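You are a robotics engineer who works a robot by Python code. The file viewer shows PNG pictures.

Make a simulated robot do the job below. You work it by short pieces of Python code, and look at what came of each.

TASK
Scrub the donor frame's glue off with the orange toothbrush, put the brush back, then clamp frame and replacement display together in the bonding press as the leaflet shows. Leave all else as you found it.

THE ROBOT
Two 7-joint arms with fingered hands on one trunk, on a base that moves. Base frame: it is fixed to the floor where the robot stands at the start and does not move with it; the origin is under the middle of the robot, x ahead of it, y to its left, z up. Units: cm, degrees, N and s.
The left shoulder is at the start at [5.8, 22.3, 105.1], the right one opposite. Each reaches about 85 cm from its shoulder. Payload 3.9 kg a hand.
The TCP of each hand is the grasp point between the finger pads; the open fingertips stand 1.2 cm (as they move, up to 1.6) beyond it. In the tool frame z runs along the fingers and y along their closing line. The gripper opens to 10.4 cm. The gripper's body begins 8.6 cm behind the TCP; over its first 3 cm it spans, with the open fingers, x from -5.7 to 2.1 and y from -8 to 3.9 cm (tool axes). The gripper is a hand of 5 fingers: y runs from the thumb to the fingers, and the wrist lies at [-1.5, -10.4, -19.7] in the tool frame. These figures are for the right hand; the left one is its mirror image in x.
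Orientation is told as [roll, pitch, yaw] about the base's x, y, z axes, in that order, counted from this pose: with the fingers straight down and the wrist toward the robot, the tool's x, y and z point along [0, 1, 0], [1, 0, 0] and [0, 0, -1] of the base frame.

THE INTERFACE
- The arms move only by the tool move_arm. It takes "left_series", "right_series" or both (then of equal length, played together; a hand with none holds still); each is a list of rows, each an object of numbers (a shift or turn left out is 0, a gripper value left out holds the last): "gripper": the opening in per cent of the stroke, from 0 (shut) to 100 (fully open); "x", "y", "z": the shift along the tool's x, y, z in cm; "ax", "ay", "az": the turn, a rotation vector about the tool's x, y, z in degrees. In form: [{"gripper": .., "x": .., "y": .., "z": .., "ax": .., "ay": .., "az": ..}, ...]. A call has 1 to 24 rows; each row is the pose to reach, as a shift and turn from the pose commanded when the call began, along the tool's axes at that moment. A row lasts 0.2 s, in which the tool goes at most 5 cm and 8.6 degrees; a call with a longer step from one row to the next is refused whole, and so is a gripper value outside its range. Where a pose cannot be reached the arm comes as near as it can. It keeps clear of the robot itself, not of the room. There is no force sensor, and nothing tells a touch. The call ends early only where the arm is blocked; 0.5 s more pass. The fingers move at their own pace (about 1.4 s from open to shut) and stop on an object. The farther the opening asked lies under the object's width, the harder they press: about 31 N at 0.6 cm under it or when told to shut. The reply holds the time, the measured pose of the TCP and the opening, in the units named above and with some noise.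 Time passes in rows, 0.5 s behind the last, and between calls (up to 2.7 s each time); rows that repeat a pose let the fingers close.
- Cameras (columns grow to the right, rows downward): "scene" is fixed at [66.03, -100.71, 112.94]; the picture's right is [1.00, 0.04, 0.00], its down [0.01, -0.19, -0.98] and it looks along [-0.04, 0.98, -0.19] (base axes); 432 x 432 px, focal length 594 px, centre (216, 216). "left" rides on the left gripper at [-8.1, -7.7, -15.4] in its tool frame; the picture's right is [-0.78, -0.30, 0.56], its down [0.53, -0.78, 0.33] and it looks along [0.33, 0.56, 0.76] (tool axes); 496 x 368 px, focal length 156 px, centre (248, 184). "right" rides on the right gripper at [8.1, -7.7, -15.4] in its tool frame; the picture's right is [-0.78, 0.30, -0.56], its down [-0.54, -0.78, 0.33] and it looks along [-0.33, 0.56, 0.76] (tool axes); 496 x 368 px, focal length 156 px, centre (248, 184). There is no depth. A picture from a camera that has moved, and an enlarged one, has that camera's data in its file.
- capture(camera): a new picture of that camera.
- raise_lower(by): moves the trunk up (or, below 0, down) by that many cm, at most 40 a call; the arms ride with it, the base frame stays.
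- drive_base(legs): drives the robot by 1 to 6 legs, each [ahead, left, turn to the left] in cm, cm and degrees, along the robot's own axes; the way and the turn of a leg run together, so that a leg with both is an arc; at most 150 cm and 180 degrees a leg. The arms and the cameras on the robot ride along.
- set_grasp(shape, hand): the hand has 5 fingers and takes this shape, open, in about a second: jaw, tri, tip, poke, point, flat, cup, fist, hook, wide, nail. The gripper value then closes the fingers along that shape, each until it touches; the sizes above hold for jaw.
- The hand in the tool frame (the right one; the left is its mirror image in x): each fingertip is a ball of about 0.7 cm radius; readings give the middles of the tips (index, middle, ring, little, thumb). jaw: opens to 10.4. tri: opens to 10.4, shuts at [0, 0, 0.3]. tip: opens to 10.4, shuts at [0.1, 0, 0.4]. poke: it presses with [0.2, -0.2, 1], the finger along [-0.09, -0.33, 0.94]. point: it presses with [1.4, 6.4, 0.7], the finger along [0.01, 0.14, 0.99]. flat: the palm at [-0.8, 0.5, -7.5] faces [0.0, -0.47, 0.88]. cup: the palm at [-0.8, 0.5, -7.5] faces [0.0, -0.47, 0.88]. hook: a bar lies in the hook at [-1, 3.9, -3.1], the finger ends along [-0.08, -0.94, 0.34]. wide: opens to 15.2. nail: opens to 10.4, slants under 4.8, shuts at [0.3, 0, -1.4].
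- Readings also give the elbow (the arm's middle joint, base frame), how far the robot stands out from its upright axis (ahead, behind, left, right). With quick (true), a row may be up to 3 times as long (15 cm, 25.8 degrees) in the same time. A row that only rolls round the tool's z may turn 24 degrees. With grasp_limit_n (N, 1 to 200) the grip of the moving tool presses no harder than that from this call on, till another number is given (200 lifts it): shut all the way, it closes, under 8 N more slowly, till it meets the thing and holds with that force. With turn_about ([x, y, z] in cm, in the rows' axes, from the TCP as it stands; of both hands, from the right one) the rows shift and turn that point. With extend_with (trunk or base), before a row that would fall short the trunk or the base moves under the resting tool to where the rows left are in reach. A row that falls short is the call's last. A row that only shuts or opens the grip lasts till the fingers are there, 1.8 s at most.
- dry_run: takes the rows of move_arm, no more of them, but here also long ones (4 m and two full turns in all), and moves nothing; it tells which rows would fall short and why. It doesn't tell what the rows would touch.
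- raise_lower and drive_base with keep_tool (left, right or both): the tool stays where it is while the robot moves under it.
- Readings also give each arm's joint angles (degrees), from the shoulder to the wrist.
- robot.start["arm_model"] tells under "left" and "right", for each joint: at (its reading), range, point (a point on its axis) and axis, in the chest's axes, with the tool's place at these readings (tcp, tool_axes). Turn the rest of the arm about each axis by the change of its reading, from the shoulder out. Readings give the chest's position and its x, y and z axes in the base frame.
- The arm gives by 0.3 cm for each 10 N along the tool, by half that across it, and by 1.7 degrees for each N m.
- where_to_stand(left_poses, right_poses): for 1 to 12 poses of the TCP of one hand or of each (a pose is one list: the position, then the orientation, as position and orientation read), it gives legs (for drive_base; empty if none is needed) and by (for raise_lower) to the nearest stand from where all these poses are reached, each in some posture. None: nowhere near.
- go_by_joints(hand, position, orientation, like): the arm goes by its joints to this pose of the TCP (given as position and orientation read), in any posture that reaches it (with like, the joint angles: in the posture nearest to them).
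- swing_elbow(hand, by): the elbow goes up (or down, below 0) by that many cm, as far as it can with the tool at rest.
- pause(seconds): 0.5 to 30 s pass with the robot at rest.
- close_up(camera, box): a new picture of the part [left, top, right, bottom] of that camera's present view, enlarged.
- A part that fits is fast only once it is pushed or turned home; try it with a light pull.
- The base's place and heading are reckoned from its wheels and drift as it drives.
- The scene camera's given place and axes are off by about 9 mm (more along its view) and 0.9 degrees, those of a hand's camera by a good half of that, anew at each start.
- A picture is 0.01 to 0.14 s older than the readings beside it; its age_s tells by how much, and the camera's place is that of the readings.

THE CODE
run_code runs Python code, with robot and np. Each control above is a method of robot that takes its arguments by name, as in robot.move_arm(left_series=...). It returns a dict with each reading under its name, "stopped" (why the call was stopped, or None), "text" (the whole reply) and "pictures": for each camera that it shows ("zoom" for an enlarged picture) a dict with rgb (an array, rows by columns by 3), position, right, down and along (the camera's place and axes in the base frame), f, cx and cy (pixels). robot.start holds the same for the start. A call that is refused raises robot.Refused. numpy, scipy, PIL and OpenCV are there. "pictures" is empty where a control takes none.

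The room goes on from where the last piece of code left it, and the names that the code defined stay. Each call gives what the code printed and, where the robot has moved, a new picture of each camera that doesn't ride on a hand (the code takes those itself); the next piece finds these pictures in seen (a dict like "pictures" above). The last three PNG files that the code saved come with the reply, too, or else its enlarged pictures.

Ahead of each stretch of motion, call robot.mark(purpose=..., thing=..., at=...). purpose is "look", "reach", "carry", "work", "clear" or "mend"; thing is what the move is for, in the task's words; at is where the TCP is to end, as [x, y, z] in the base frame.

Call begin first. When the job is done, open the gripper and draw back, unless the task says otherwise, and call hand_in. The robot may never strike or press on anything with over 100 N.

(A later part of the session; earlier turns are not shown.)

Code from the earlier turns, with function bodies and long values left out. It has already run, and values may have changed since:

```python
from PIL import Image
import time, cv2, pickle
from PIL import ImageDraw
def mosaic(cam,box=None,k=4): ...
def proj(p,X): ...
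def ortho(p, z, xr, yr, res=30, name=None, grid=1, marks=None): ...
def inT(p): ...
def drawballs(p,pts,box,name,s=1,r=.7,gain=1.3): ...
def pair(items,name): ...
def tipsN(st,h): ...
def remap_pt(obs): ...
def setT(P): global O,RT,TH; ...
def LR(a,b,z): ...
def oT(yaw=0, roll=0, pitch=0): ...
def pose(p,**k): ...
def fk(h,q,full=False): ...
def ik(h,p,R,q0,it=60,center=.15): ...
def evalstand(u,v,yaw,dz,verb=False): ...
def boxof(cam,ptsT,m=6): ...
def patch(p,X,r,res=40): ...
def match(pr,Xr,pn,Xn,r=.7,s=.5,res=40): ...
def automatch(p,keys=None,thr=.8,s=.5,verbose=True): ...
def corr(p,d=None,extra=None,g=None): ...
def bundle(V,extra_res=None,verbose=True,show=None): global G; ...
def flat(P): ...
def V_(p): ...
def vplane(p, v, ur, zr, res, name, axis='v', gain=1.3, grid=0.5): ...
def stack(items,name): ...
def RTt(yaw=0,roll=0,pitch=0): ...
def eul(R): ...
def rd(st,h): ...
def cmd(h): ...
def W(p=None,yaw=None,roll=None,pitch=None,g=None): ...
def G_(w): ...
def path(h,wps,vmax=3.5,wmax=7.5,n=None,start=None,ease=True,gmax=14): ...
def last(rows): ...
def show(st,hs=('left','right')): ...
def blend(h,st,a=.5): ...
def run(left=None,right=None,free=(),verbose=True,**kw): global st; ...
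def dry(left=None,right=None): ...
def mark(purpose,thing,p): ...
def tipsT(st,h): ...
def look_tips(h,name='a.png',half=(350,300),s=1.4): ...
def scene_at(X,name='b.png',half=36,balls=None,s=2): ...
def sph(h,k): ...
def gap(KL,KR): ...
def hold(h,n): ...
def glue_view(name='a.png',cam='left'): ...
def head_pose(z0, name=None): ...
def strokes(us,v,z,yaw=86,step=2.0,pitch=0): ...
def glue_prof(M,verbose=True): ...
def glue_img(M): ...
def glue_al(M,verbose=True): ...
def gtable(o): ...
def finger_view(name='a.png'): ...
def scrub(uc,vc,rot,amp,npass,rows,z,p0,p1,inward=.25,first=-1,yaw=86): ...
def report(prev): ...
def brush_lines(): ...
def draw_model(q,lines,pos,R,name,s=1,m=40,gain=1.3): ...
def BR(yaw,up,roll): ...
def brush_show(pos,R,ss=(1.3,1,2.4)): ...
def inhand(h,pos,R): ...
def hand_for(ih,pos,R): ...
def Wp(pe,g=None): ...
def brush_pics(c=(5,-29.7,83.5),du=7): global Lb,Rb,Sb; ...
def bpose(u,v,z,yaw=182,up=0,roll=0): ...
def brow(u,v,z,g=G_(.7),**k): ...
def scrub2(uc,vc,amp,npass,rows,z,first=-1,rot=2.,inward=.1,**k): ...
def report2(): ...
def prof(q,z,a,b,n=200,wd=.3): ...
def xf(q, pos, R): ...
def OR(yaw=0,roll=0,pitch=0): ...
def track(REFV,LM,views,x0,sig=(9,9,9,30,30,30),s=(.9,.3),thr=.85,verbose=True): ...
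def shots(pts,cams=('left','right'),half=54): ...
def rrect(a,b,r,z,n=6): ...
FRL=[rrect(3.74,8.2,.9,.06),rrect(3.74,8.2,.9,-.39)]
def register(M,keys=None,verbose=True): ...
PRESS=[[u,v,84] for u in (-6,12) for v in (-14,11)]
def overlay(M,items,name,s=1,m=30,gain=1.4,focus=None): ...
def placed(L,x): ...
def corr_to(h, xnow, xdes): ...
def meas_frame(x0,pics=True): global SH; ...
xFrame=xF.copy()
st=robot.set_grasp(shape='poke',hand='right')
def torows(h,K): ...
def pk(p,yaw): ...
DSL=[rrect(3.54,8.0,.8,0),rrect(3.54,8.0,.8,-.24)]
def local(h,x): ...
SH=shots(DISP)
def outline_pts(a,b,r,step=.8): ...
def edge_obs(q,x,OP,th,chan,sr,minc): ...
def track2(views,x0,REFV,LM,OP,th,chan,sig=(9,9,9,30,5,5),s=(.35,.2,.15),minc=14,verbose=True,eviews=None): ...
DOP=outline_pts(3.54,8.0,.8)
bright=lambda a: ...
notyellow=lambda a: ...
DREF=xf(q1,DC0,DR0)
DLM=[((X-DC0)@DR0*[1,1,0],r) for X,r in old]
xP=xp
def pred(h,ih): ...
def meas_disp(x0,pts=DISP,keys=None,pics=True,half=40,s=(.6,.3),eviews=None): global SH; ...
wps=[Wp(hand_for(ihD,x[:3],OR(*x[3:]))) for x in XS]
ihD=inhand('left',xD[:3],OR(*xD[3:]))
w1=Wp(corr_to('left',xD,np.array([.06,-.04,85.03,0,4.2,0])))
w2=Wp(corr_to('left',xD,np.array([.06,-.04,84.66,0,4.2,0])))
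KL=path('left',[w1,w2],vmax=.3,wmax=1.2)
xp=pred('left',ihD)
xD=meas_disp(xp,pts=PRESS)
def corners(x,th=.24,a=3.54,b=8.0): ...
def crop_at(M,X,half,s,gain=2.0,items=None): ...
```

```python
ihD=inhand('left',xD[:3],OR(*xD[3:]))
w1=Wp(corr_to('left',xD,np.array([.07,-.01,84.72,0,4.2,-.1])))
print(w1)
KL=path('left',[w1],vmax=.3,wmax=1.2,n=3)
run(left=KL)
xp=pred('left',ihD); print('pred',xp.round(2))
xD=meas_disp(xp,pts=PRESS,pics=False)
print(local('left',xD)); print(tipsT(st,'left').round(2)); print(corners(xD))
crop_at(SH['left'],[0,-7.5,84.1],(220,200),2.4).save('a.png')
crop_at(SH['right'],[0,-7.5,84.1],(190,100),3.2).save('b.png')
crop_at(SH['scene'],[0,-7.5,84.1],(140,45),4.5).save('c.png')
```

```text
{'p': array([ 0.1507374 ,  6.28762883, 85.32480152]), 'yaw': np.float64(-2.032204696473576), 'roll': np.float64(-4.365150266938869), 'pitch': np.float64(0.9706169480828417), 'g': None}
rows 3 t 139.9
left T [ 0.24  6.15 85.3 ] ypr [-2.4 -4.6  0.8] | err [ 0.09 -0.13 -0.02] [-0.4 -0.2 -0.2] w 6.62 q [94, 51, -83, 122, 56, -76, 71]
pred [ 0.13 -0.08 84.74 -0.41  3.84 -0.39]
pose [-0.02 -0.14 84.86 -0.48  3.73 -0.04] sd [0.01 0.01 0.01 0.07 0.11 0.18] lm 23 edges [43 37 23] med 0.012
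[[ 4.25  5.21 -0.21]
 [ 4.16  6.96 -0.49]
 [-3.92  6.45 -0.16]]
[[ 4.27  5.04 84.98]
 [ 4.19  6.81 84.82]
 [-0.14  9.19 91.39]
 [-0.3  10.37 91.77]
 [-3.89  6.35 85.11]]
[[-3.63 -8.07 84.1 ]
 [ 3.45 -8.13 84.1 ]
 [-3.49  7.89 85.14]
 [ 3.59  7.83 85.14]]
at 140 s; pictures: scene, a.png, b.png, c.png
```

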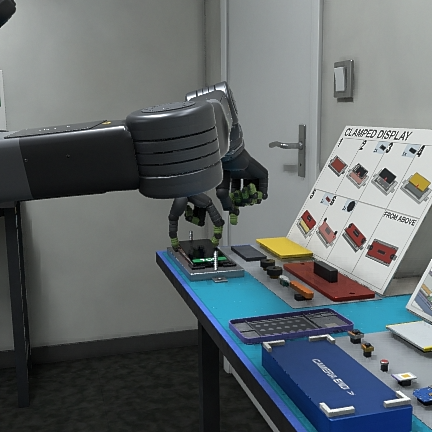

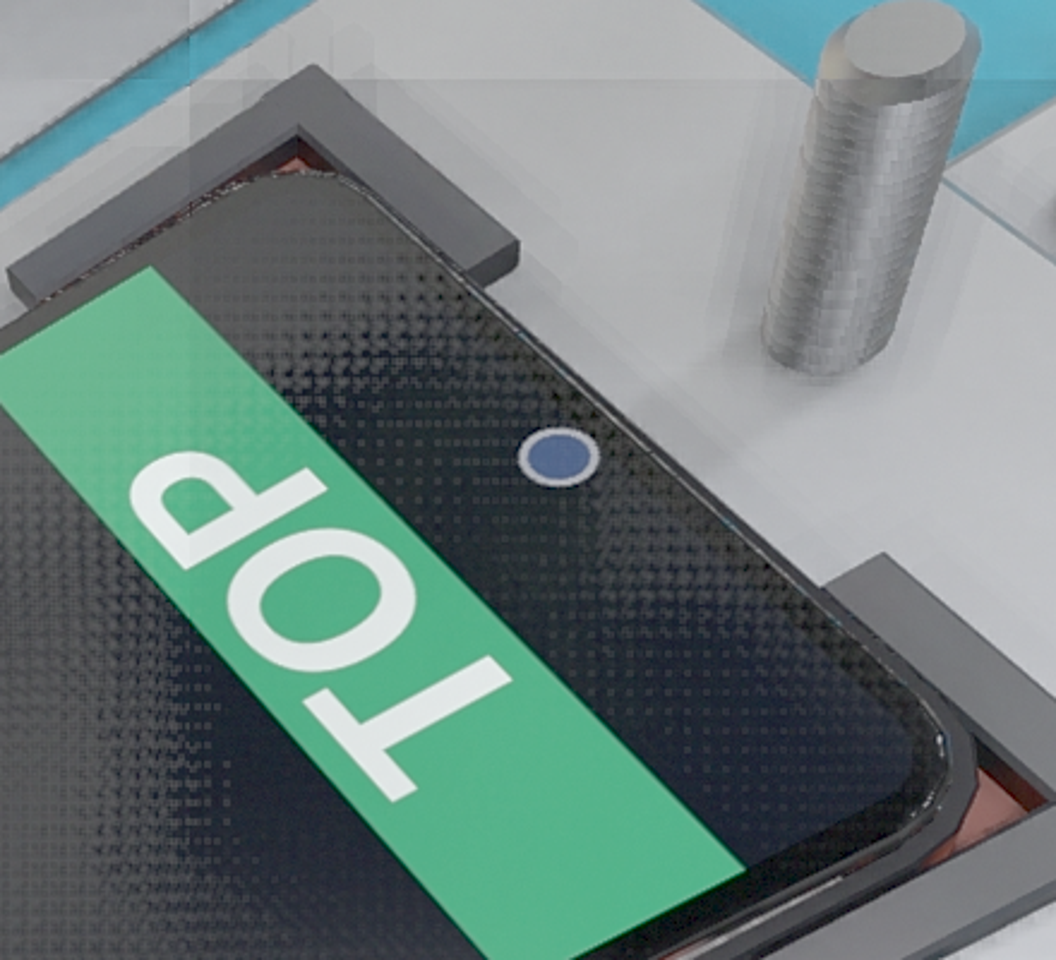

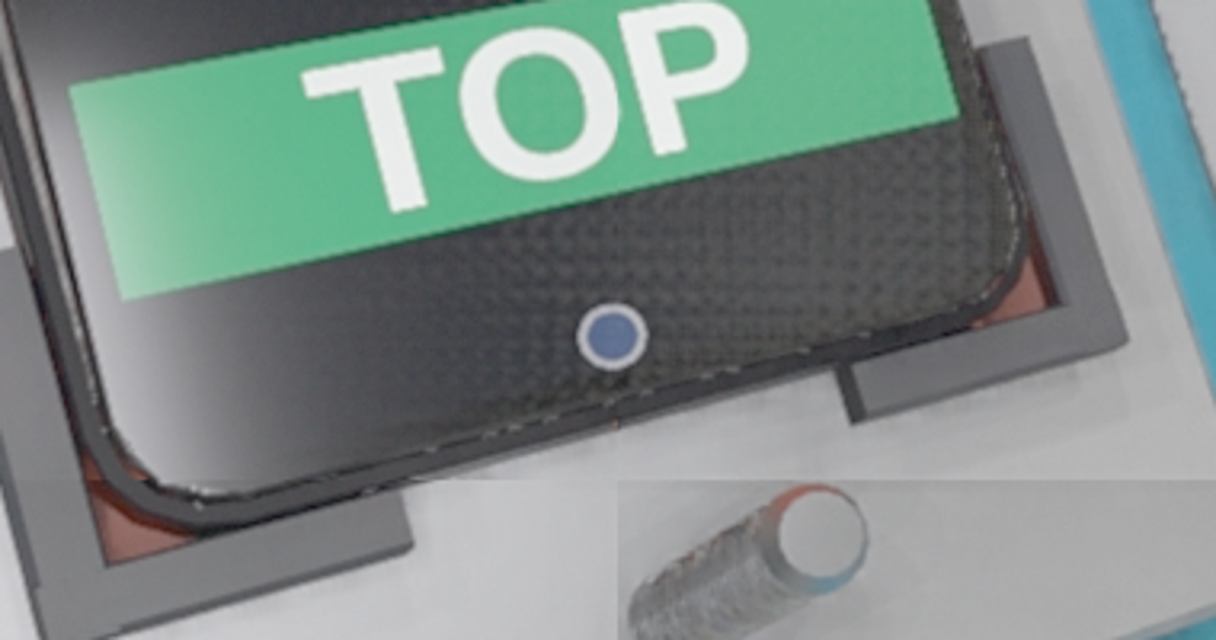

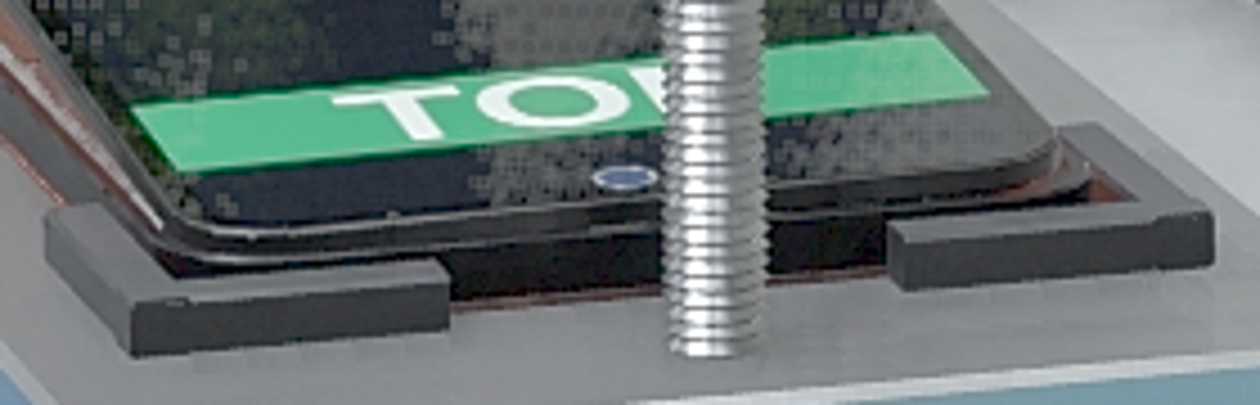

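```python
p,e,g=cmd('left')
w1=W(p+[.03,.12,-.03],e[0]+.5,e[1],e[2])
KL=path('left',[w1],vmax=.3,wmax=1.2,n=3)
KL+=path('left',[W(g=G_(8.3))],start=last(KL),gmax=3.5)
print(len(KL))
mark('clear','replacement display',w1['p'])
run(left=KL)
xD=meas_disp(np.array([.03,-.02,84.3,0,0,0]),pts=PRESS,pics=True)
print(corners(xD))
```

```text
10
rows 10 t 142.9
left T [ 0.17  6.3  85.25] ypr [-1.8 -4.6  0.7] | err [-0.01 -0.1  -0.04] [-0.3 -0.2 -0.2] w 8.2 q [94, 52, -83, 121, 56, -76, 72]
pose [ 0.03  0.11 84.32  0.54  0.08 -0.36] sd [0.   0.01 0.01 0.06 0.09 0.12] lm 21 edges [45 38 25] med 0.008
[[-3.43 -7.92 84.05]
 [ 3.65 -7.86 84.1 ]
 [-3.58  8.08 84.07]
 [ 3.5   8.14 84.12]]
at 143 s; pictures: scene, a.png, b.png, c.png
```

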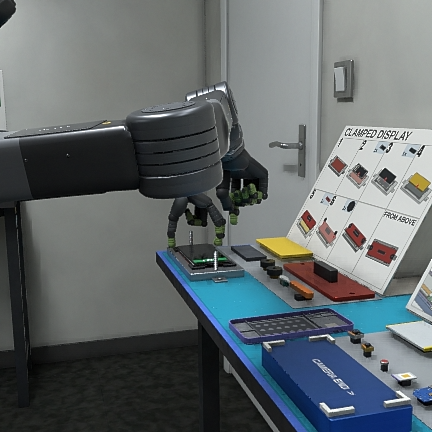

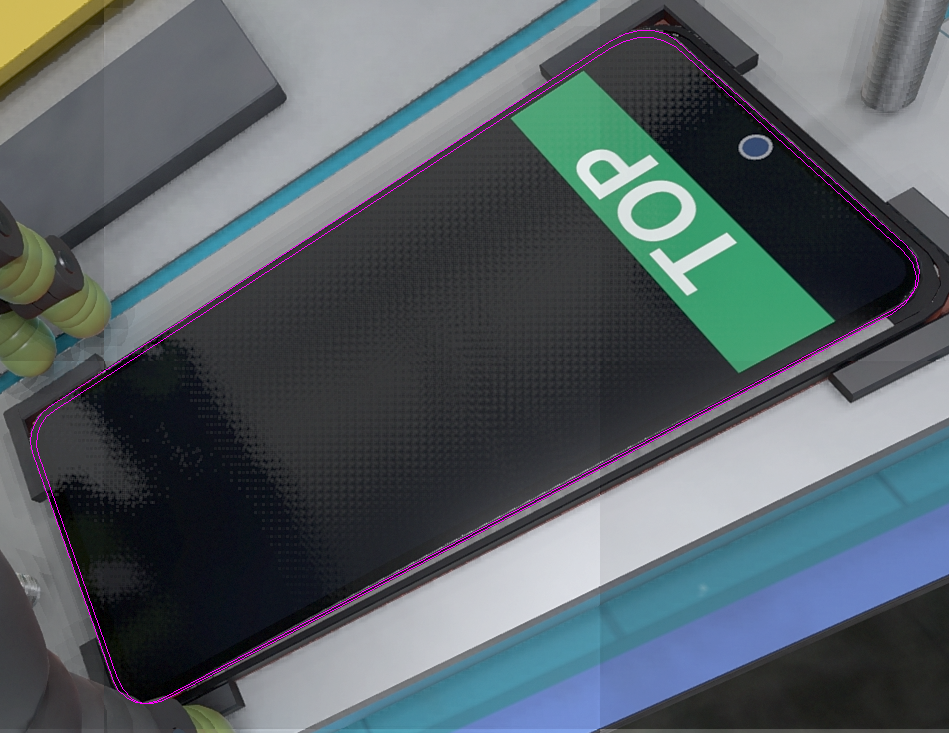

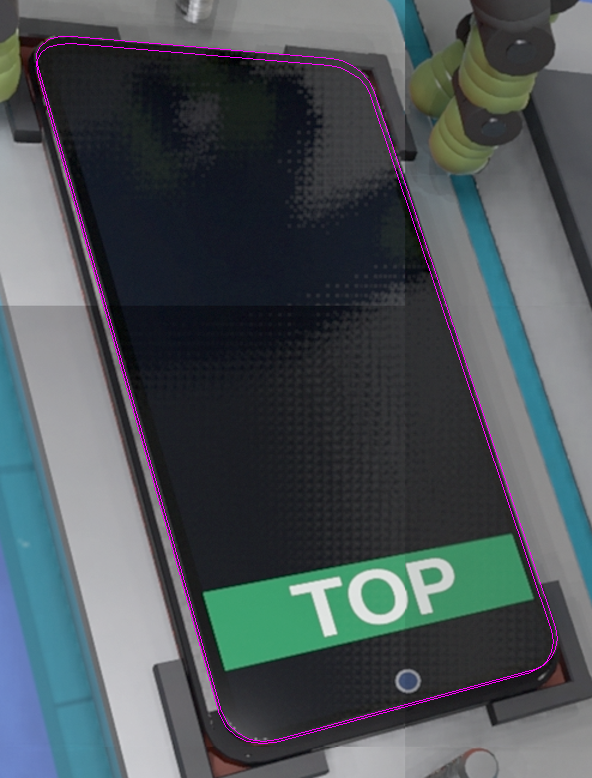

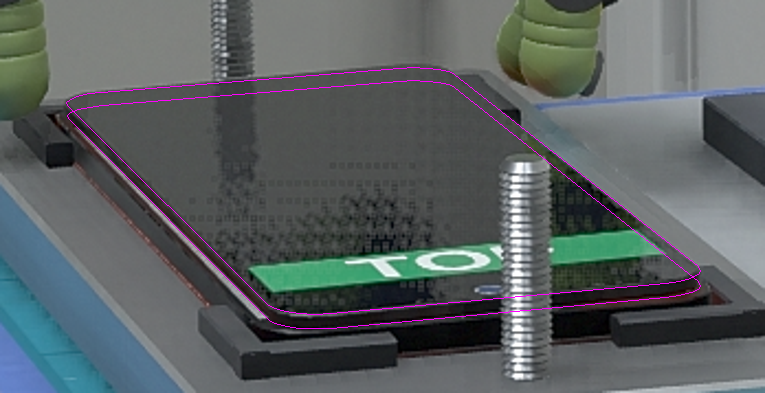

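```python
crop_at(SH['left'],[0,-7.,84.1],(220,220),2.3).save('a.png')
crop_at(SH['scene'],[0,0,84.1],(200,90),3.6,gain=2.4).save('c.png')
I1=crop_at(SH['right'],[0,-7.5,84.1],(190,100),3.2,gain=2.2); I2=crop_at(SH['right'],[0,7.5,84.1],(190,70),3.2,gain=2.2)
I1.save('/tmp/w/1.bmp'); I2.save('/tmp/w/2.bmp'); stack(['/tmp/w/2.bmp','/tmp/w/1.bmp'],'b.png')
```

```text
at 143 s; pictures: a.png, c.png, b.png
```

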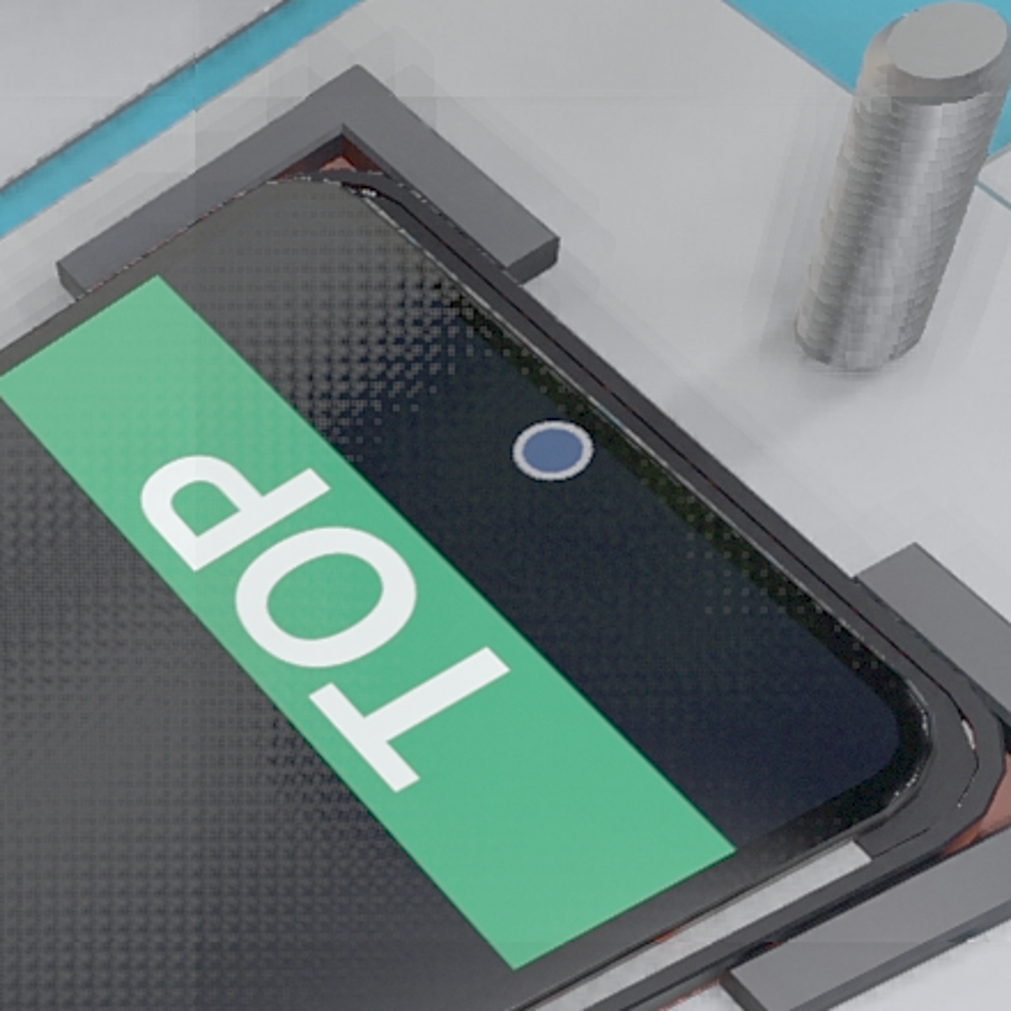

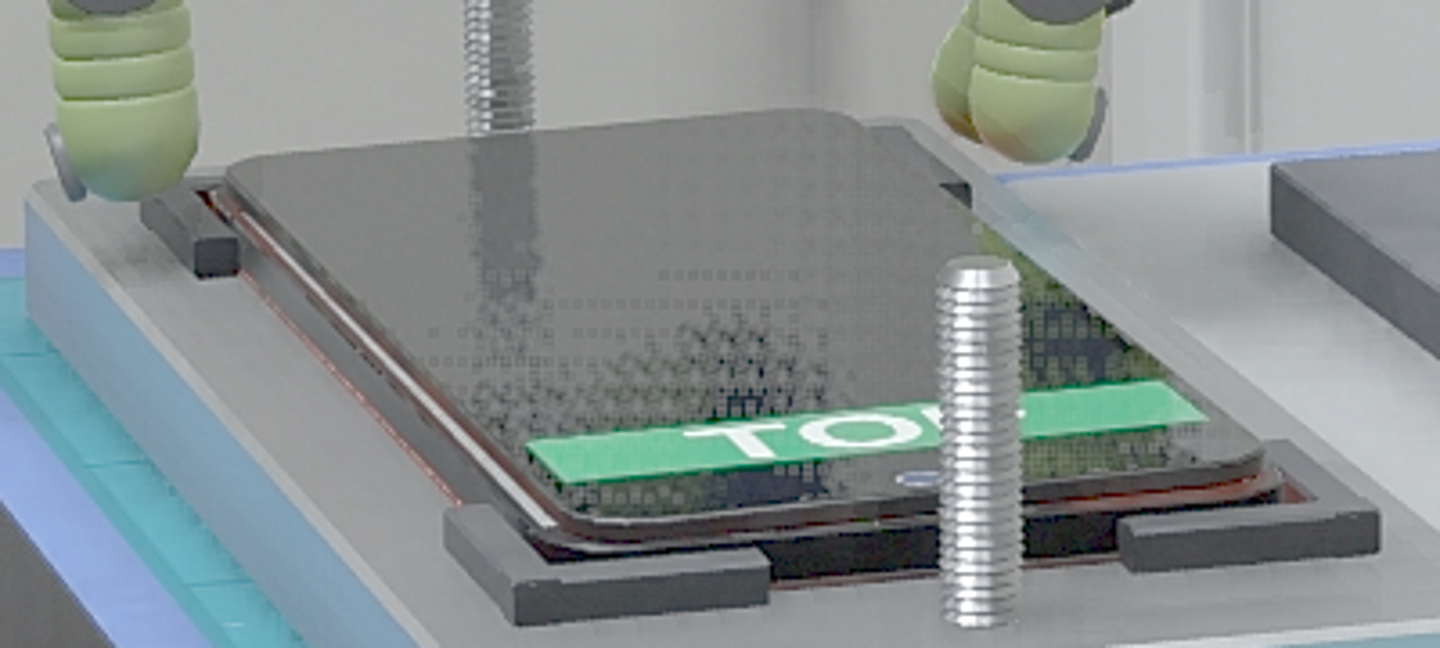

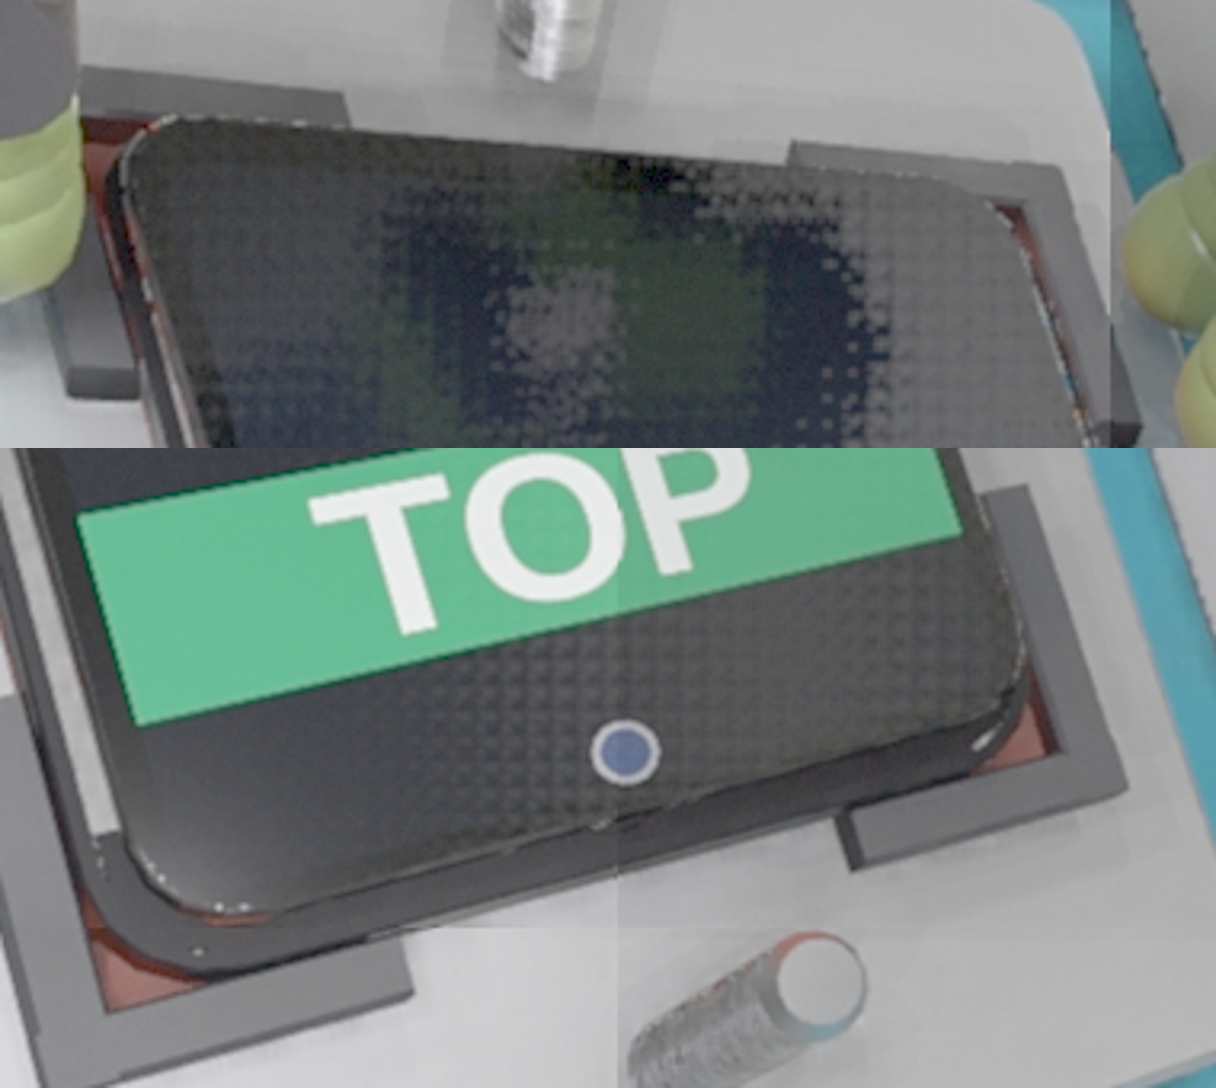

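```python
def profile(q,P0,P1,along,n=200,m=30):
    t=np.linspace(0,1,n); s=np.linspace(-.5,.5,m)
    X=np.array(P0)[None,None]+t[:,None,None]*(np.array(P1)-np.array(P0))+s[None,:,None]*np.array(along)
    uv=proj(q,X)-.5
    return cv2.remap(q['rgb'],uv[...,0].astype(np.float32),uv[...,1].astype(np.float32),cv2.INTER_CUBIC).astype(float).mean(1)
ql,qr=V_(SH['left']),V_(SH['right'])
def gam(n,g=2.2):
    a=np.array(Image.open(n).convert('RGB')); Image.fromarray(np.clip(255*(a/255.)**(1/g),0,255).astype(np.uint8)).save(n)
ims=[]
for q,nm in((ql,'1'),(qr,'2')):
    ortho(q,84.07,[-4.3,-2.9],[-8.6,8.6],80,'/tmp/w/%s.bmp'%nm,grid=.5); gam('/tmp/w/%s.bmp'%nm,1.8)
stack(['/tmp/w/1.bmp','/tmp/w/2.bmp'],'a.png')
for q,nm in((ql,'1'),(qr,'2')):
    ortho(q,84.07,[-4.3,4.3],[-8.9,-7.0],110,'/tmp/w/%s.bmp'%nm,grid=.5); gam('/tmp/w/%s.bmp'%nm,2.2)
for q,nm in((ql,'3'),(qr,'4')):
    ortho(q,84.07,[-4.3,4.3],[7.0,8.9],110,'/tmp/w/%s.bmp'%nm,grid=.5); gam('/tmp/w/%s.bmp'%nm,2.2)
pair(['/tmp/w/3.bmp','/tmp/w/4.bmp','/tmp/w/1.bmp','/tmp/w/2.bmp'],'b.png')
import matplotlib; matplotlib.use('Agg'); import matplotlib.pyplot as plt
fig,ax=plt.subplots(3,2,figsize=(13,10))
for a,v in zip(ax[:,0],(-5,0,4.5)):
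    for q,c in((ql,'r'),(qr,'b')): a.plot(np.linspace(-4.2,-3,200),profile(q,[-4.2,v,84.07],[-3,v,84.07],[0,1,0]).mean(1),c)
    a.set_title('near v=%g'%v); a.grid()
for a,u in zip(ax[:,1],(-1.2,0.5,1.4)):
    for q,c in((ql,'r'),(qr,'b')): a.plot(np.linspace(-8.7,-7.5,200),profile(q,[u,-8.7,84.07],[u,-7.5,84.07],[.6,0,0]).mean(1),c)
    a.set_title('end u=%g'%u); a.grid()
plt.tight_layout(); plt.savefig('c.png',dpi=80)
```

```text
Traceback (most recent call last):
  File "code106", line 18, in <module>
    import matplotlib; matplotlib.use('Agg'); import matplotlib.pyplot as plt
    ^^^^^^^^^^^^^^^^^
ModuleNotFoundError: No module named 'matplotlib'
at 143 s; pictures: a.png, b.png
```

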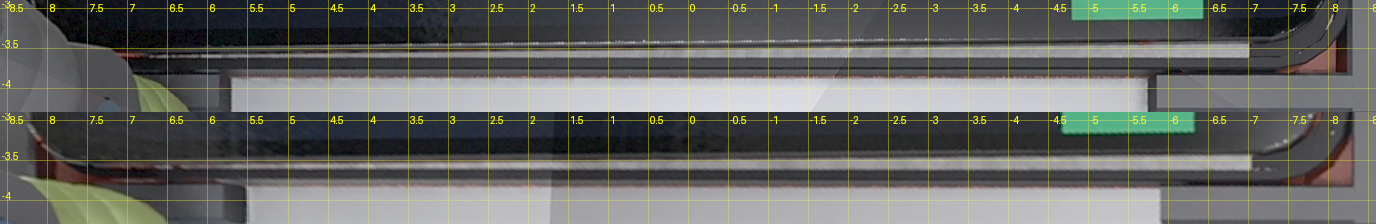

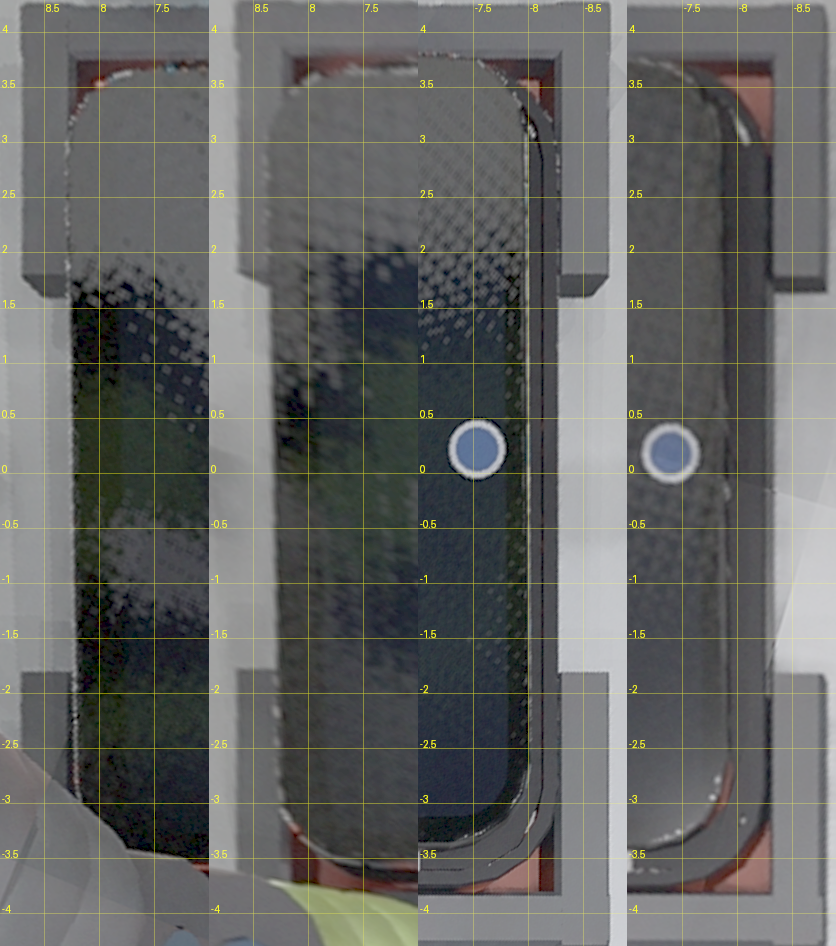

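```python
print(st['left_fingertips'],st['left_width'])
print(np.array(xP).round(2))
TL=np.array(st['left_fingertips'])
def tcp_for_tip(tip_tool,p,yaw,roll=0,pitch=0): return np.array(p,float)-RTt(yaw,roll,pitch)@np.array(tip_tool)
pl=tcp_for_tip(TL[0],[18.8,13.7,85.0],0); print(pl)
KL=path('left',[W([.6,6.5,87.8],-1,-3,.5),W([4.5,8.8,89.8],0,-1,0),W(pl+[-1.5,-.3,2.6],0,0,0),W(pl,0,0,0)],vmax=2.6)
P0=np.array([-.2,-1.3,84.74])
KR=hold('right',2)+path('right',[W(pk([1.5,-6.5,90.5],45),45,0,0),W(pk(P0+[0,-.3,2.2],45)),W(pk(P0+[0,0,.7],45))],vmax=2.2)
KR+=path('right',[W(pk(P0,45))],start=last(KR),vmax=.35)
print(len(KL),len(KR),gap(KL,KR))
dry(KL,KR)
```

```text
[[-0.93, 4.82, 0.42], [0.94, 4.82, 0.41], [2.43, -0.72, -5.5], [3.62, -0.8, -6.22], [0.13, -4.89, 0.28]] 8.2
[18.78  4.23 83.69 -1.26 -0.66 -0.48]
[13.98 14.63 85.42]
10 14 [6.8 5.9 5.9 5.9 6.1 5.7 5.4 5.7 5.7 5.7 5.8 6.  6.2 6.2]
every row is in reach
left fingertips at the last pose, as now bent (base frame): [[71.9, 33.8, 85.1], [71.4, 35.5, 85.1], [65.6, 35.3, 90.9], [65.2, 36.3, 91.6], [62.3, 31.6, 85.1]]
right fingertips at the last pose, as now bent (base frame): [[58.4, 13.5, 84.6], [59.2, 12.7, 89.6], [60.5, 11.7, 90.4], [61.5, 11.0, 91.1], [57.9, 13.4, 89.0]]
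at 143 s; pictures: scene
```

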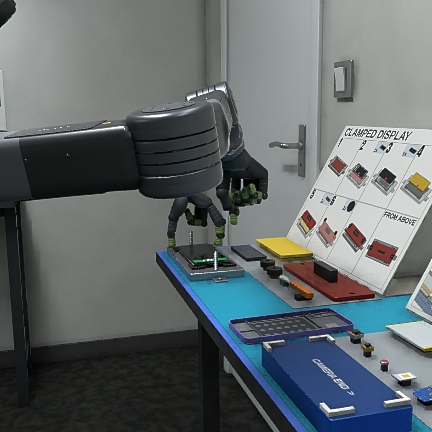

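```python
P0=np.array([-.2,-1.3,84.85])
KR=hold('right',2)+path('right',[W(pk([1.5,-6.5,90.5],45),45,0,0),W(pk(P0+[0,-.3,2.2],45)),W(pk(P0+[0,0,.7],45))],vmax=2.2)
KR+=path('right',[W(pk(P0,45))],start=last(KR),vmax=.35)
mark('reach','replacement display',KR[-1][:3])
run(left=KL,right=KR)
print(tipsT(st,'right')[0].round(2),tipsT(st,'left').round(2))
M=scene_at(P0,'a.png',half=24,balls=tipsT(st,'right')[:1],s=2)
SHr=mosaic('right',boxof('right',PRESS),6); register(SHr,verbose=True)
overlay(SHr,placed(DSL,xD),'b.png',1)
```

```text
rows 14 t 145.9
left T [14.03 14.57 85.35] ypr [-0.1 -0.3 -0.3] | err [ 0.05 -0.06 -0.07] [-0.1 -0.3 -0.3] w 8.21 q [95, 46, -83, 89, 60, -66, 47]
right T [-0.12 -1.4  85.53] ypr [44.8  0.1 -0.4] | err [0.01 0.11 0.38] [-0.2  0.1 -0.4] w 0.0 q [100, 18, -90, 101, 64, -62, 46]
[-0.37 -1.39 85.25] [[18.85 13.63 84.96]
 [18.96 15.52 85.  ]
 [13.28 17.03 90.83]
 [13.2  18.22 91.55]
 [ 9.14 14.71 85.04]]
ph2 [ 0.1 -0.1] 0.99
at 146 s; pictures: scene, a.png, b.png
```

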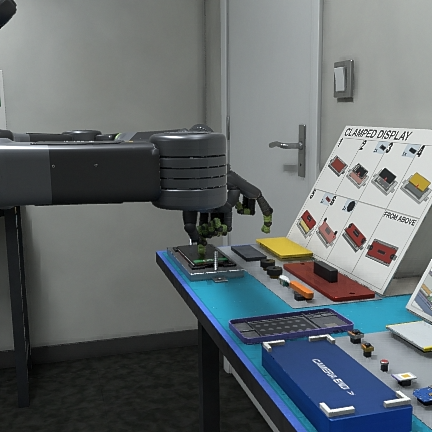

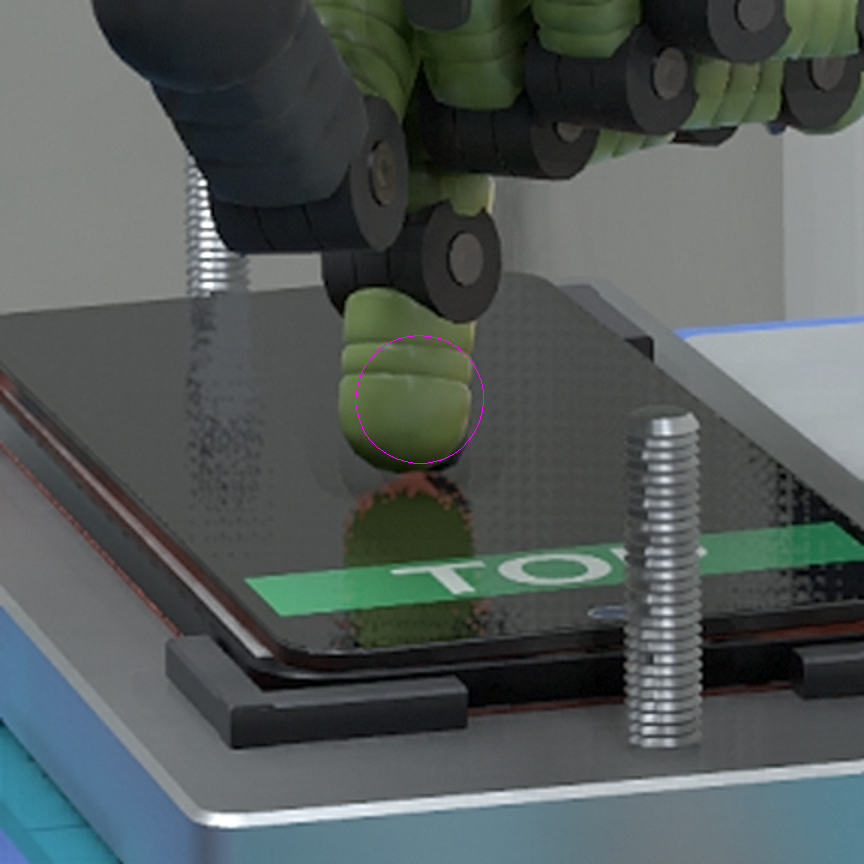

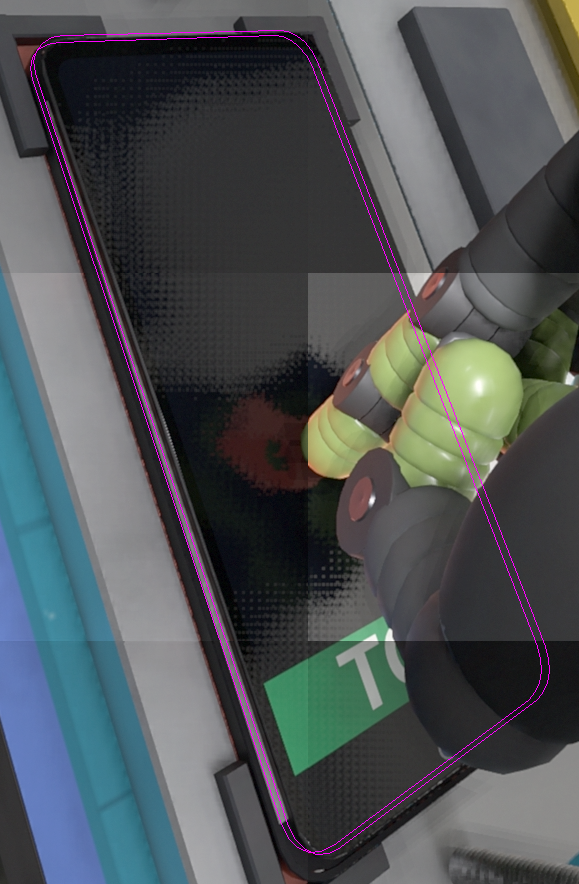

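```python
p,e,g=cmd('right')
KR=path('right',[W(p+[-.03,-.25,-.06]),W(p+[-.08,-.55,-.06]),W(p+[-.45,-.6,-.06])],vmax=.22)
mark('work','replacement display',KR[-1][:3])
run(right=KR)
print(tipsT(st,'right')[0].round(2))
M=scene_at([0,0,84.1],None,half=36)
crop_at(M,[0,0,84.1],(215,100),3.3,gain=2.4).save('a.png')
SHr=mosaic('right',boxof('right',PRESS),6); register(SHr,verbose=True)
overlay(SHr,placed(DSL,xD),'b.png',1)
ortho(V_(SHr),84.07,[-4.3,-2.9],[-8.6,8.6],80,'c.png',grid=.5); gam('c.png',1.8)
```

```text
rows 6 t 147.6
right T [-0.67 -1.87 85.39] ypr [45.   0.3 -0.4] | err [-0.1   0.24  0.3 ] [-0.   0.3 -0.4] w 0.0 q [100, 19, -90, 103, 64, -62, 46]
[-0.65 -1.58 84.94]
nut2 [ 0.06 -0.05] 0.99; ph2 [0.04 0.02] 0.99
  E [-0.07  0.05 -0.01 -0.05 -0.02 -0.07] res 0.9
at 148 s; pictures: scene, a.png, b.png, c.png
```

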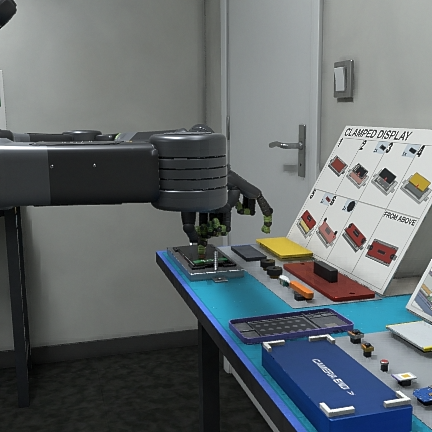

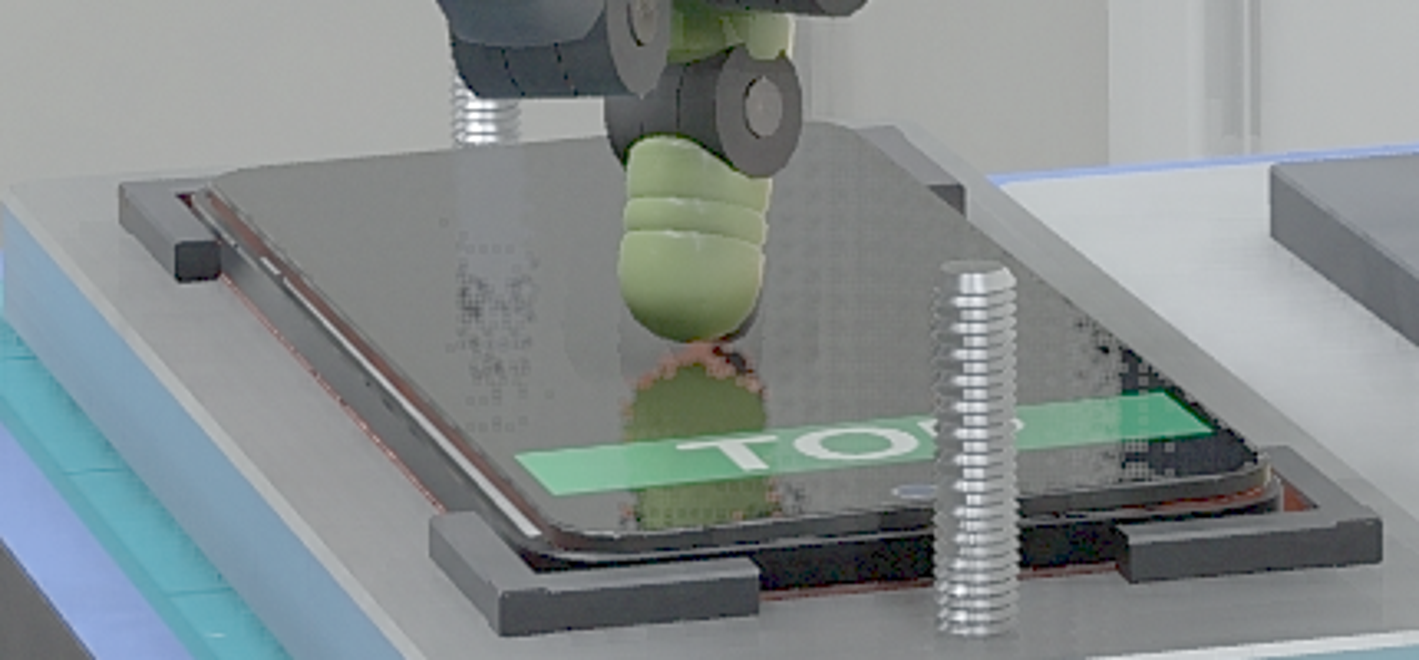

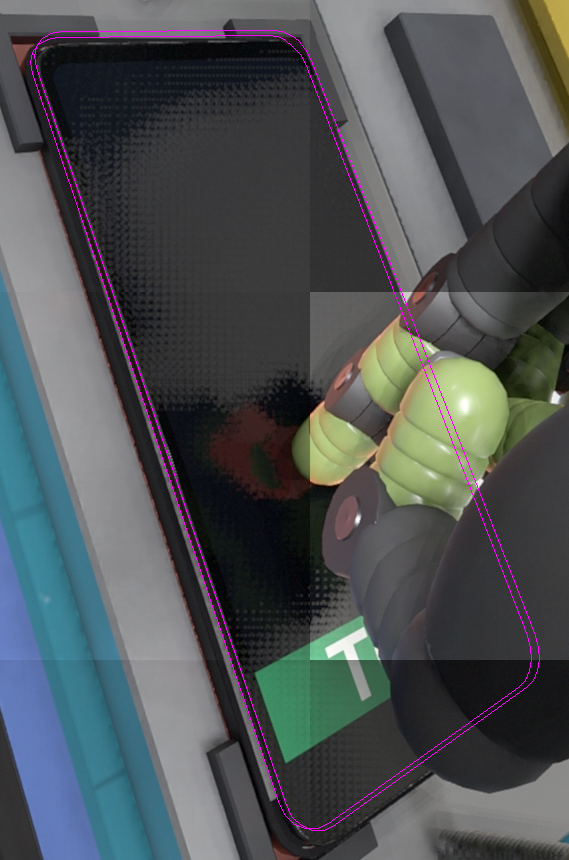

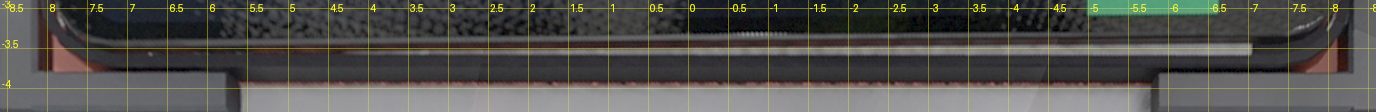

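```python
Vs=[V_(SHr),V_(M)]
x=track2(Vs,np.array([.03,-.1,84.3,.4,0,-.3]),DREF,DLM,DOP,.24,bright,sig=(9,9,.1,30,.3,.6))
print(corners(x))
qr=V_(SHr)
ortho(qr,84.07,[-4.3,4.3],[7.0,8.9],110,'/tmp/w/1.bmp',grid=.5); gam('/tmp/w/1.bmp',2.2)
ortho(qr,84.07,[-4.3,4.3],[-8.9,-7.0],110,'/tmp/w/2.bmp',grid=.5); gam('/tmp/w/2.bmp',2.2)
pair(['/tmp/w/1.bmp','/tmp/w/2.bmp'],'b.png')
M6=scene_at([0,-7.5,84.1],None,half=24)
crop_at(M6,[0,-7.5,84.1],(200,70),3.5,gain=2.4).save('a.png')
crop_at(SHr,[-3.2,-6.5,84.1],(90,110),5,gain=2.2).save('c.png')
```

```text
pose [ 0.01 -0.09 84.32  0.54  0.06 -0.16] sd [0.02 0.01 0.02 0.17 0.16 0.14] lm 7 edges [31 31] med 0.016
[[-3.45 -8.12 84.06]
 [ 3.63 -8.06 84.08]
 [-3.6   7.88 84.07]
 [ 3.48  7.94 84.09]]
at 148 s; pictures: b.png, a.png, c.png
```

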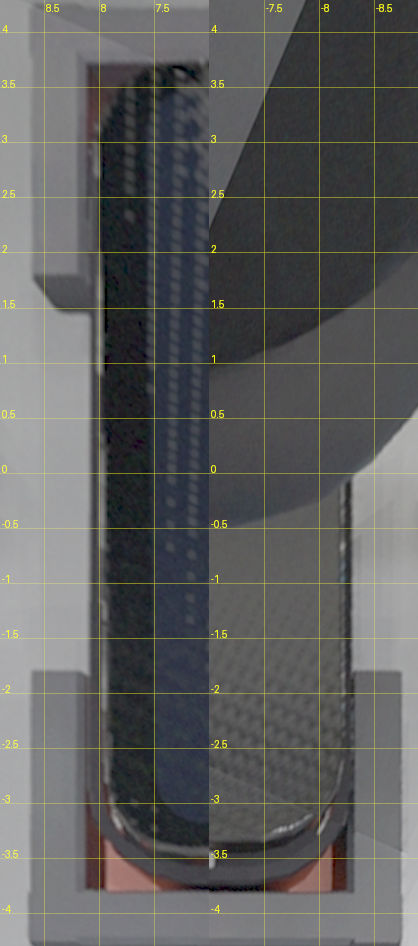

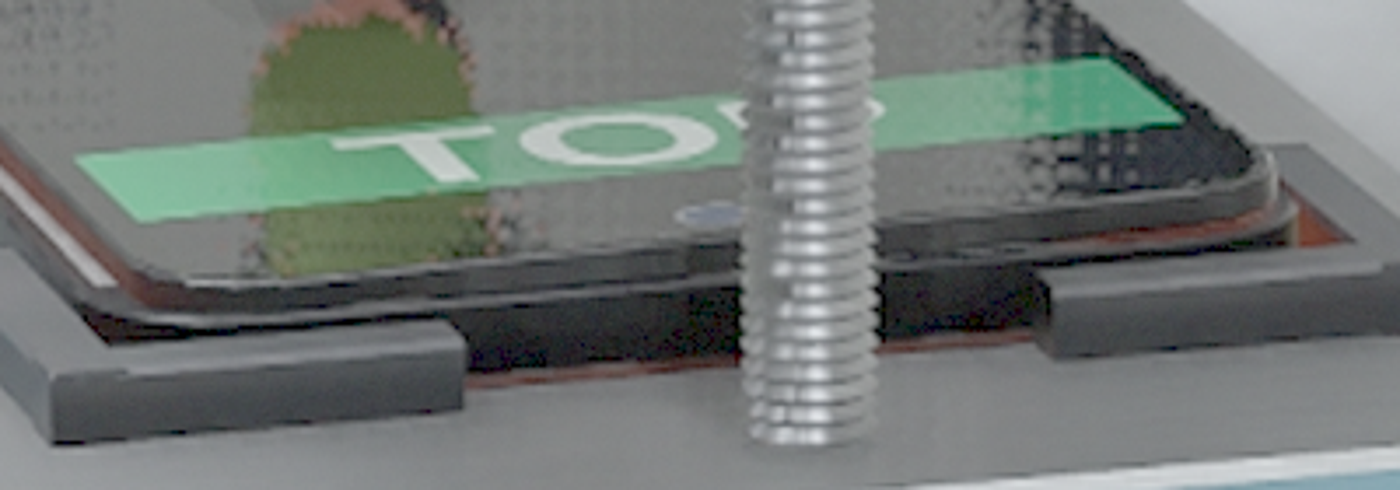

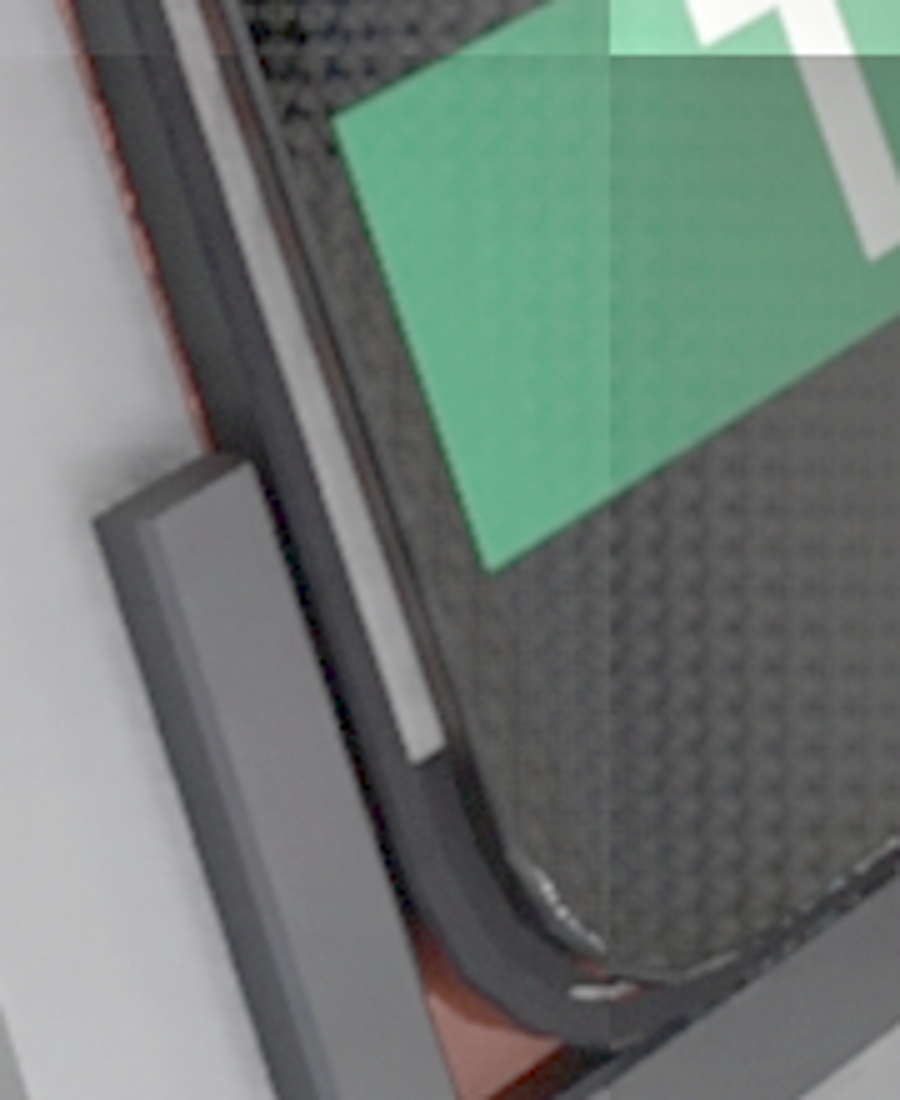

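```python
p,e,g=cmd('right')
KR=path('right',[W(p+[-.4,.12,-.03])],vmax=.18)
run(right=KR)
print(tipsT(st,'right')[0].round(2))
def disp_check(x0):
    global M,SHr,M6
    M=scene_at([0,0,84.1],None,half=36)
    SHr=mosaic('right',boxof('right',PRESS),6); register(SHr,verbose=False)
    x=track2([V_(SHr),V_(M)],np.array(x0),DREF,DLM,DOP,.24,bright,sig=(9,9,.1,30,.3,.6)); print(corners(x))
    crop_at(M,[0,0,84.1],(215,100),3.3,gain=2.4).save('b.png')
    M6=scene_at([0,-7.5,84.1],None,half=24); crop_at(M6,[0,-7.5,84.1],(200,70),3.5,gain=2.4).save('a.png')
    ortho(V_(SHr),84.07,[-4.3,-2.9],[-8.6,8.6],80,'c.png',grid=.5); gam('c.png',1.8)
    return x
xD=disp_check([0,-.08,84.28,.2,0,0])
```

```text
rows 4 t 148.8
right T [-1.   -1.83 85.4 ] ypr [45.   0.1 -0.4] | err [-0.02  0.16  0.34] [-0.   0.1 -0.4] w 0.0 q [100, 19, -90, 104, 63, -62, 47]
[-1.11 -1.73 85.11]
pose [ 0.02 -0.15 84.29 -1.01 -0.67  1.  ] sd [0.01 0.01 0.02 0.15 0.15 0.24] lm 9 edges [28 18] med 0.014
[[-3.67 -8.09 84.21]
 [ 3.41 -8.22 84.09]
 [-3.39  7.9  84.02]
 [ 3.69  7.78 83.9 ]]
at 149 s; pictures: scene, b.png, a.png, c.png
```

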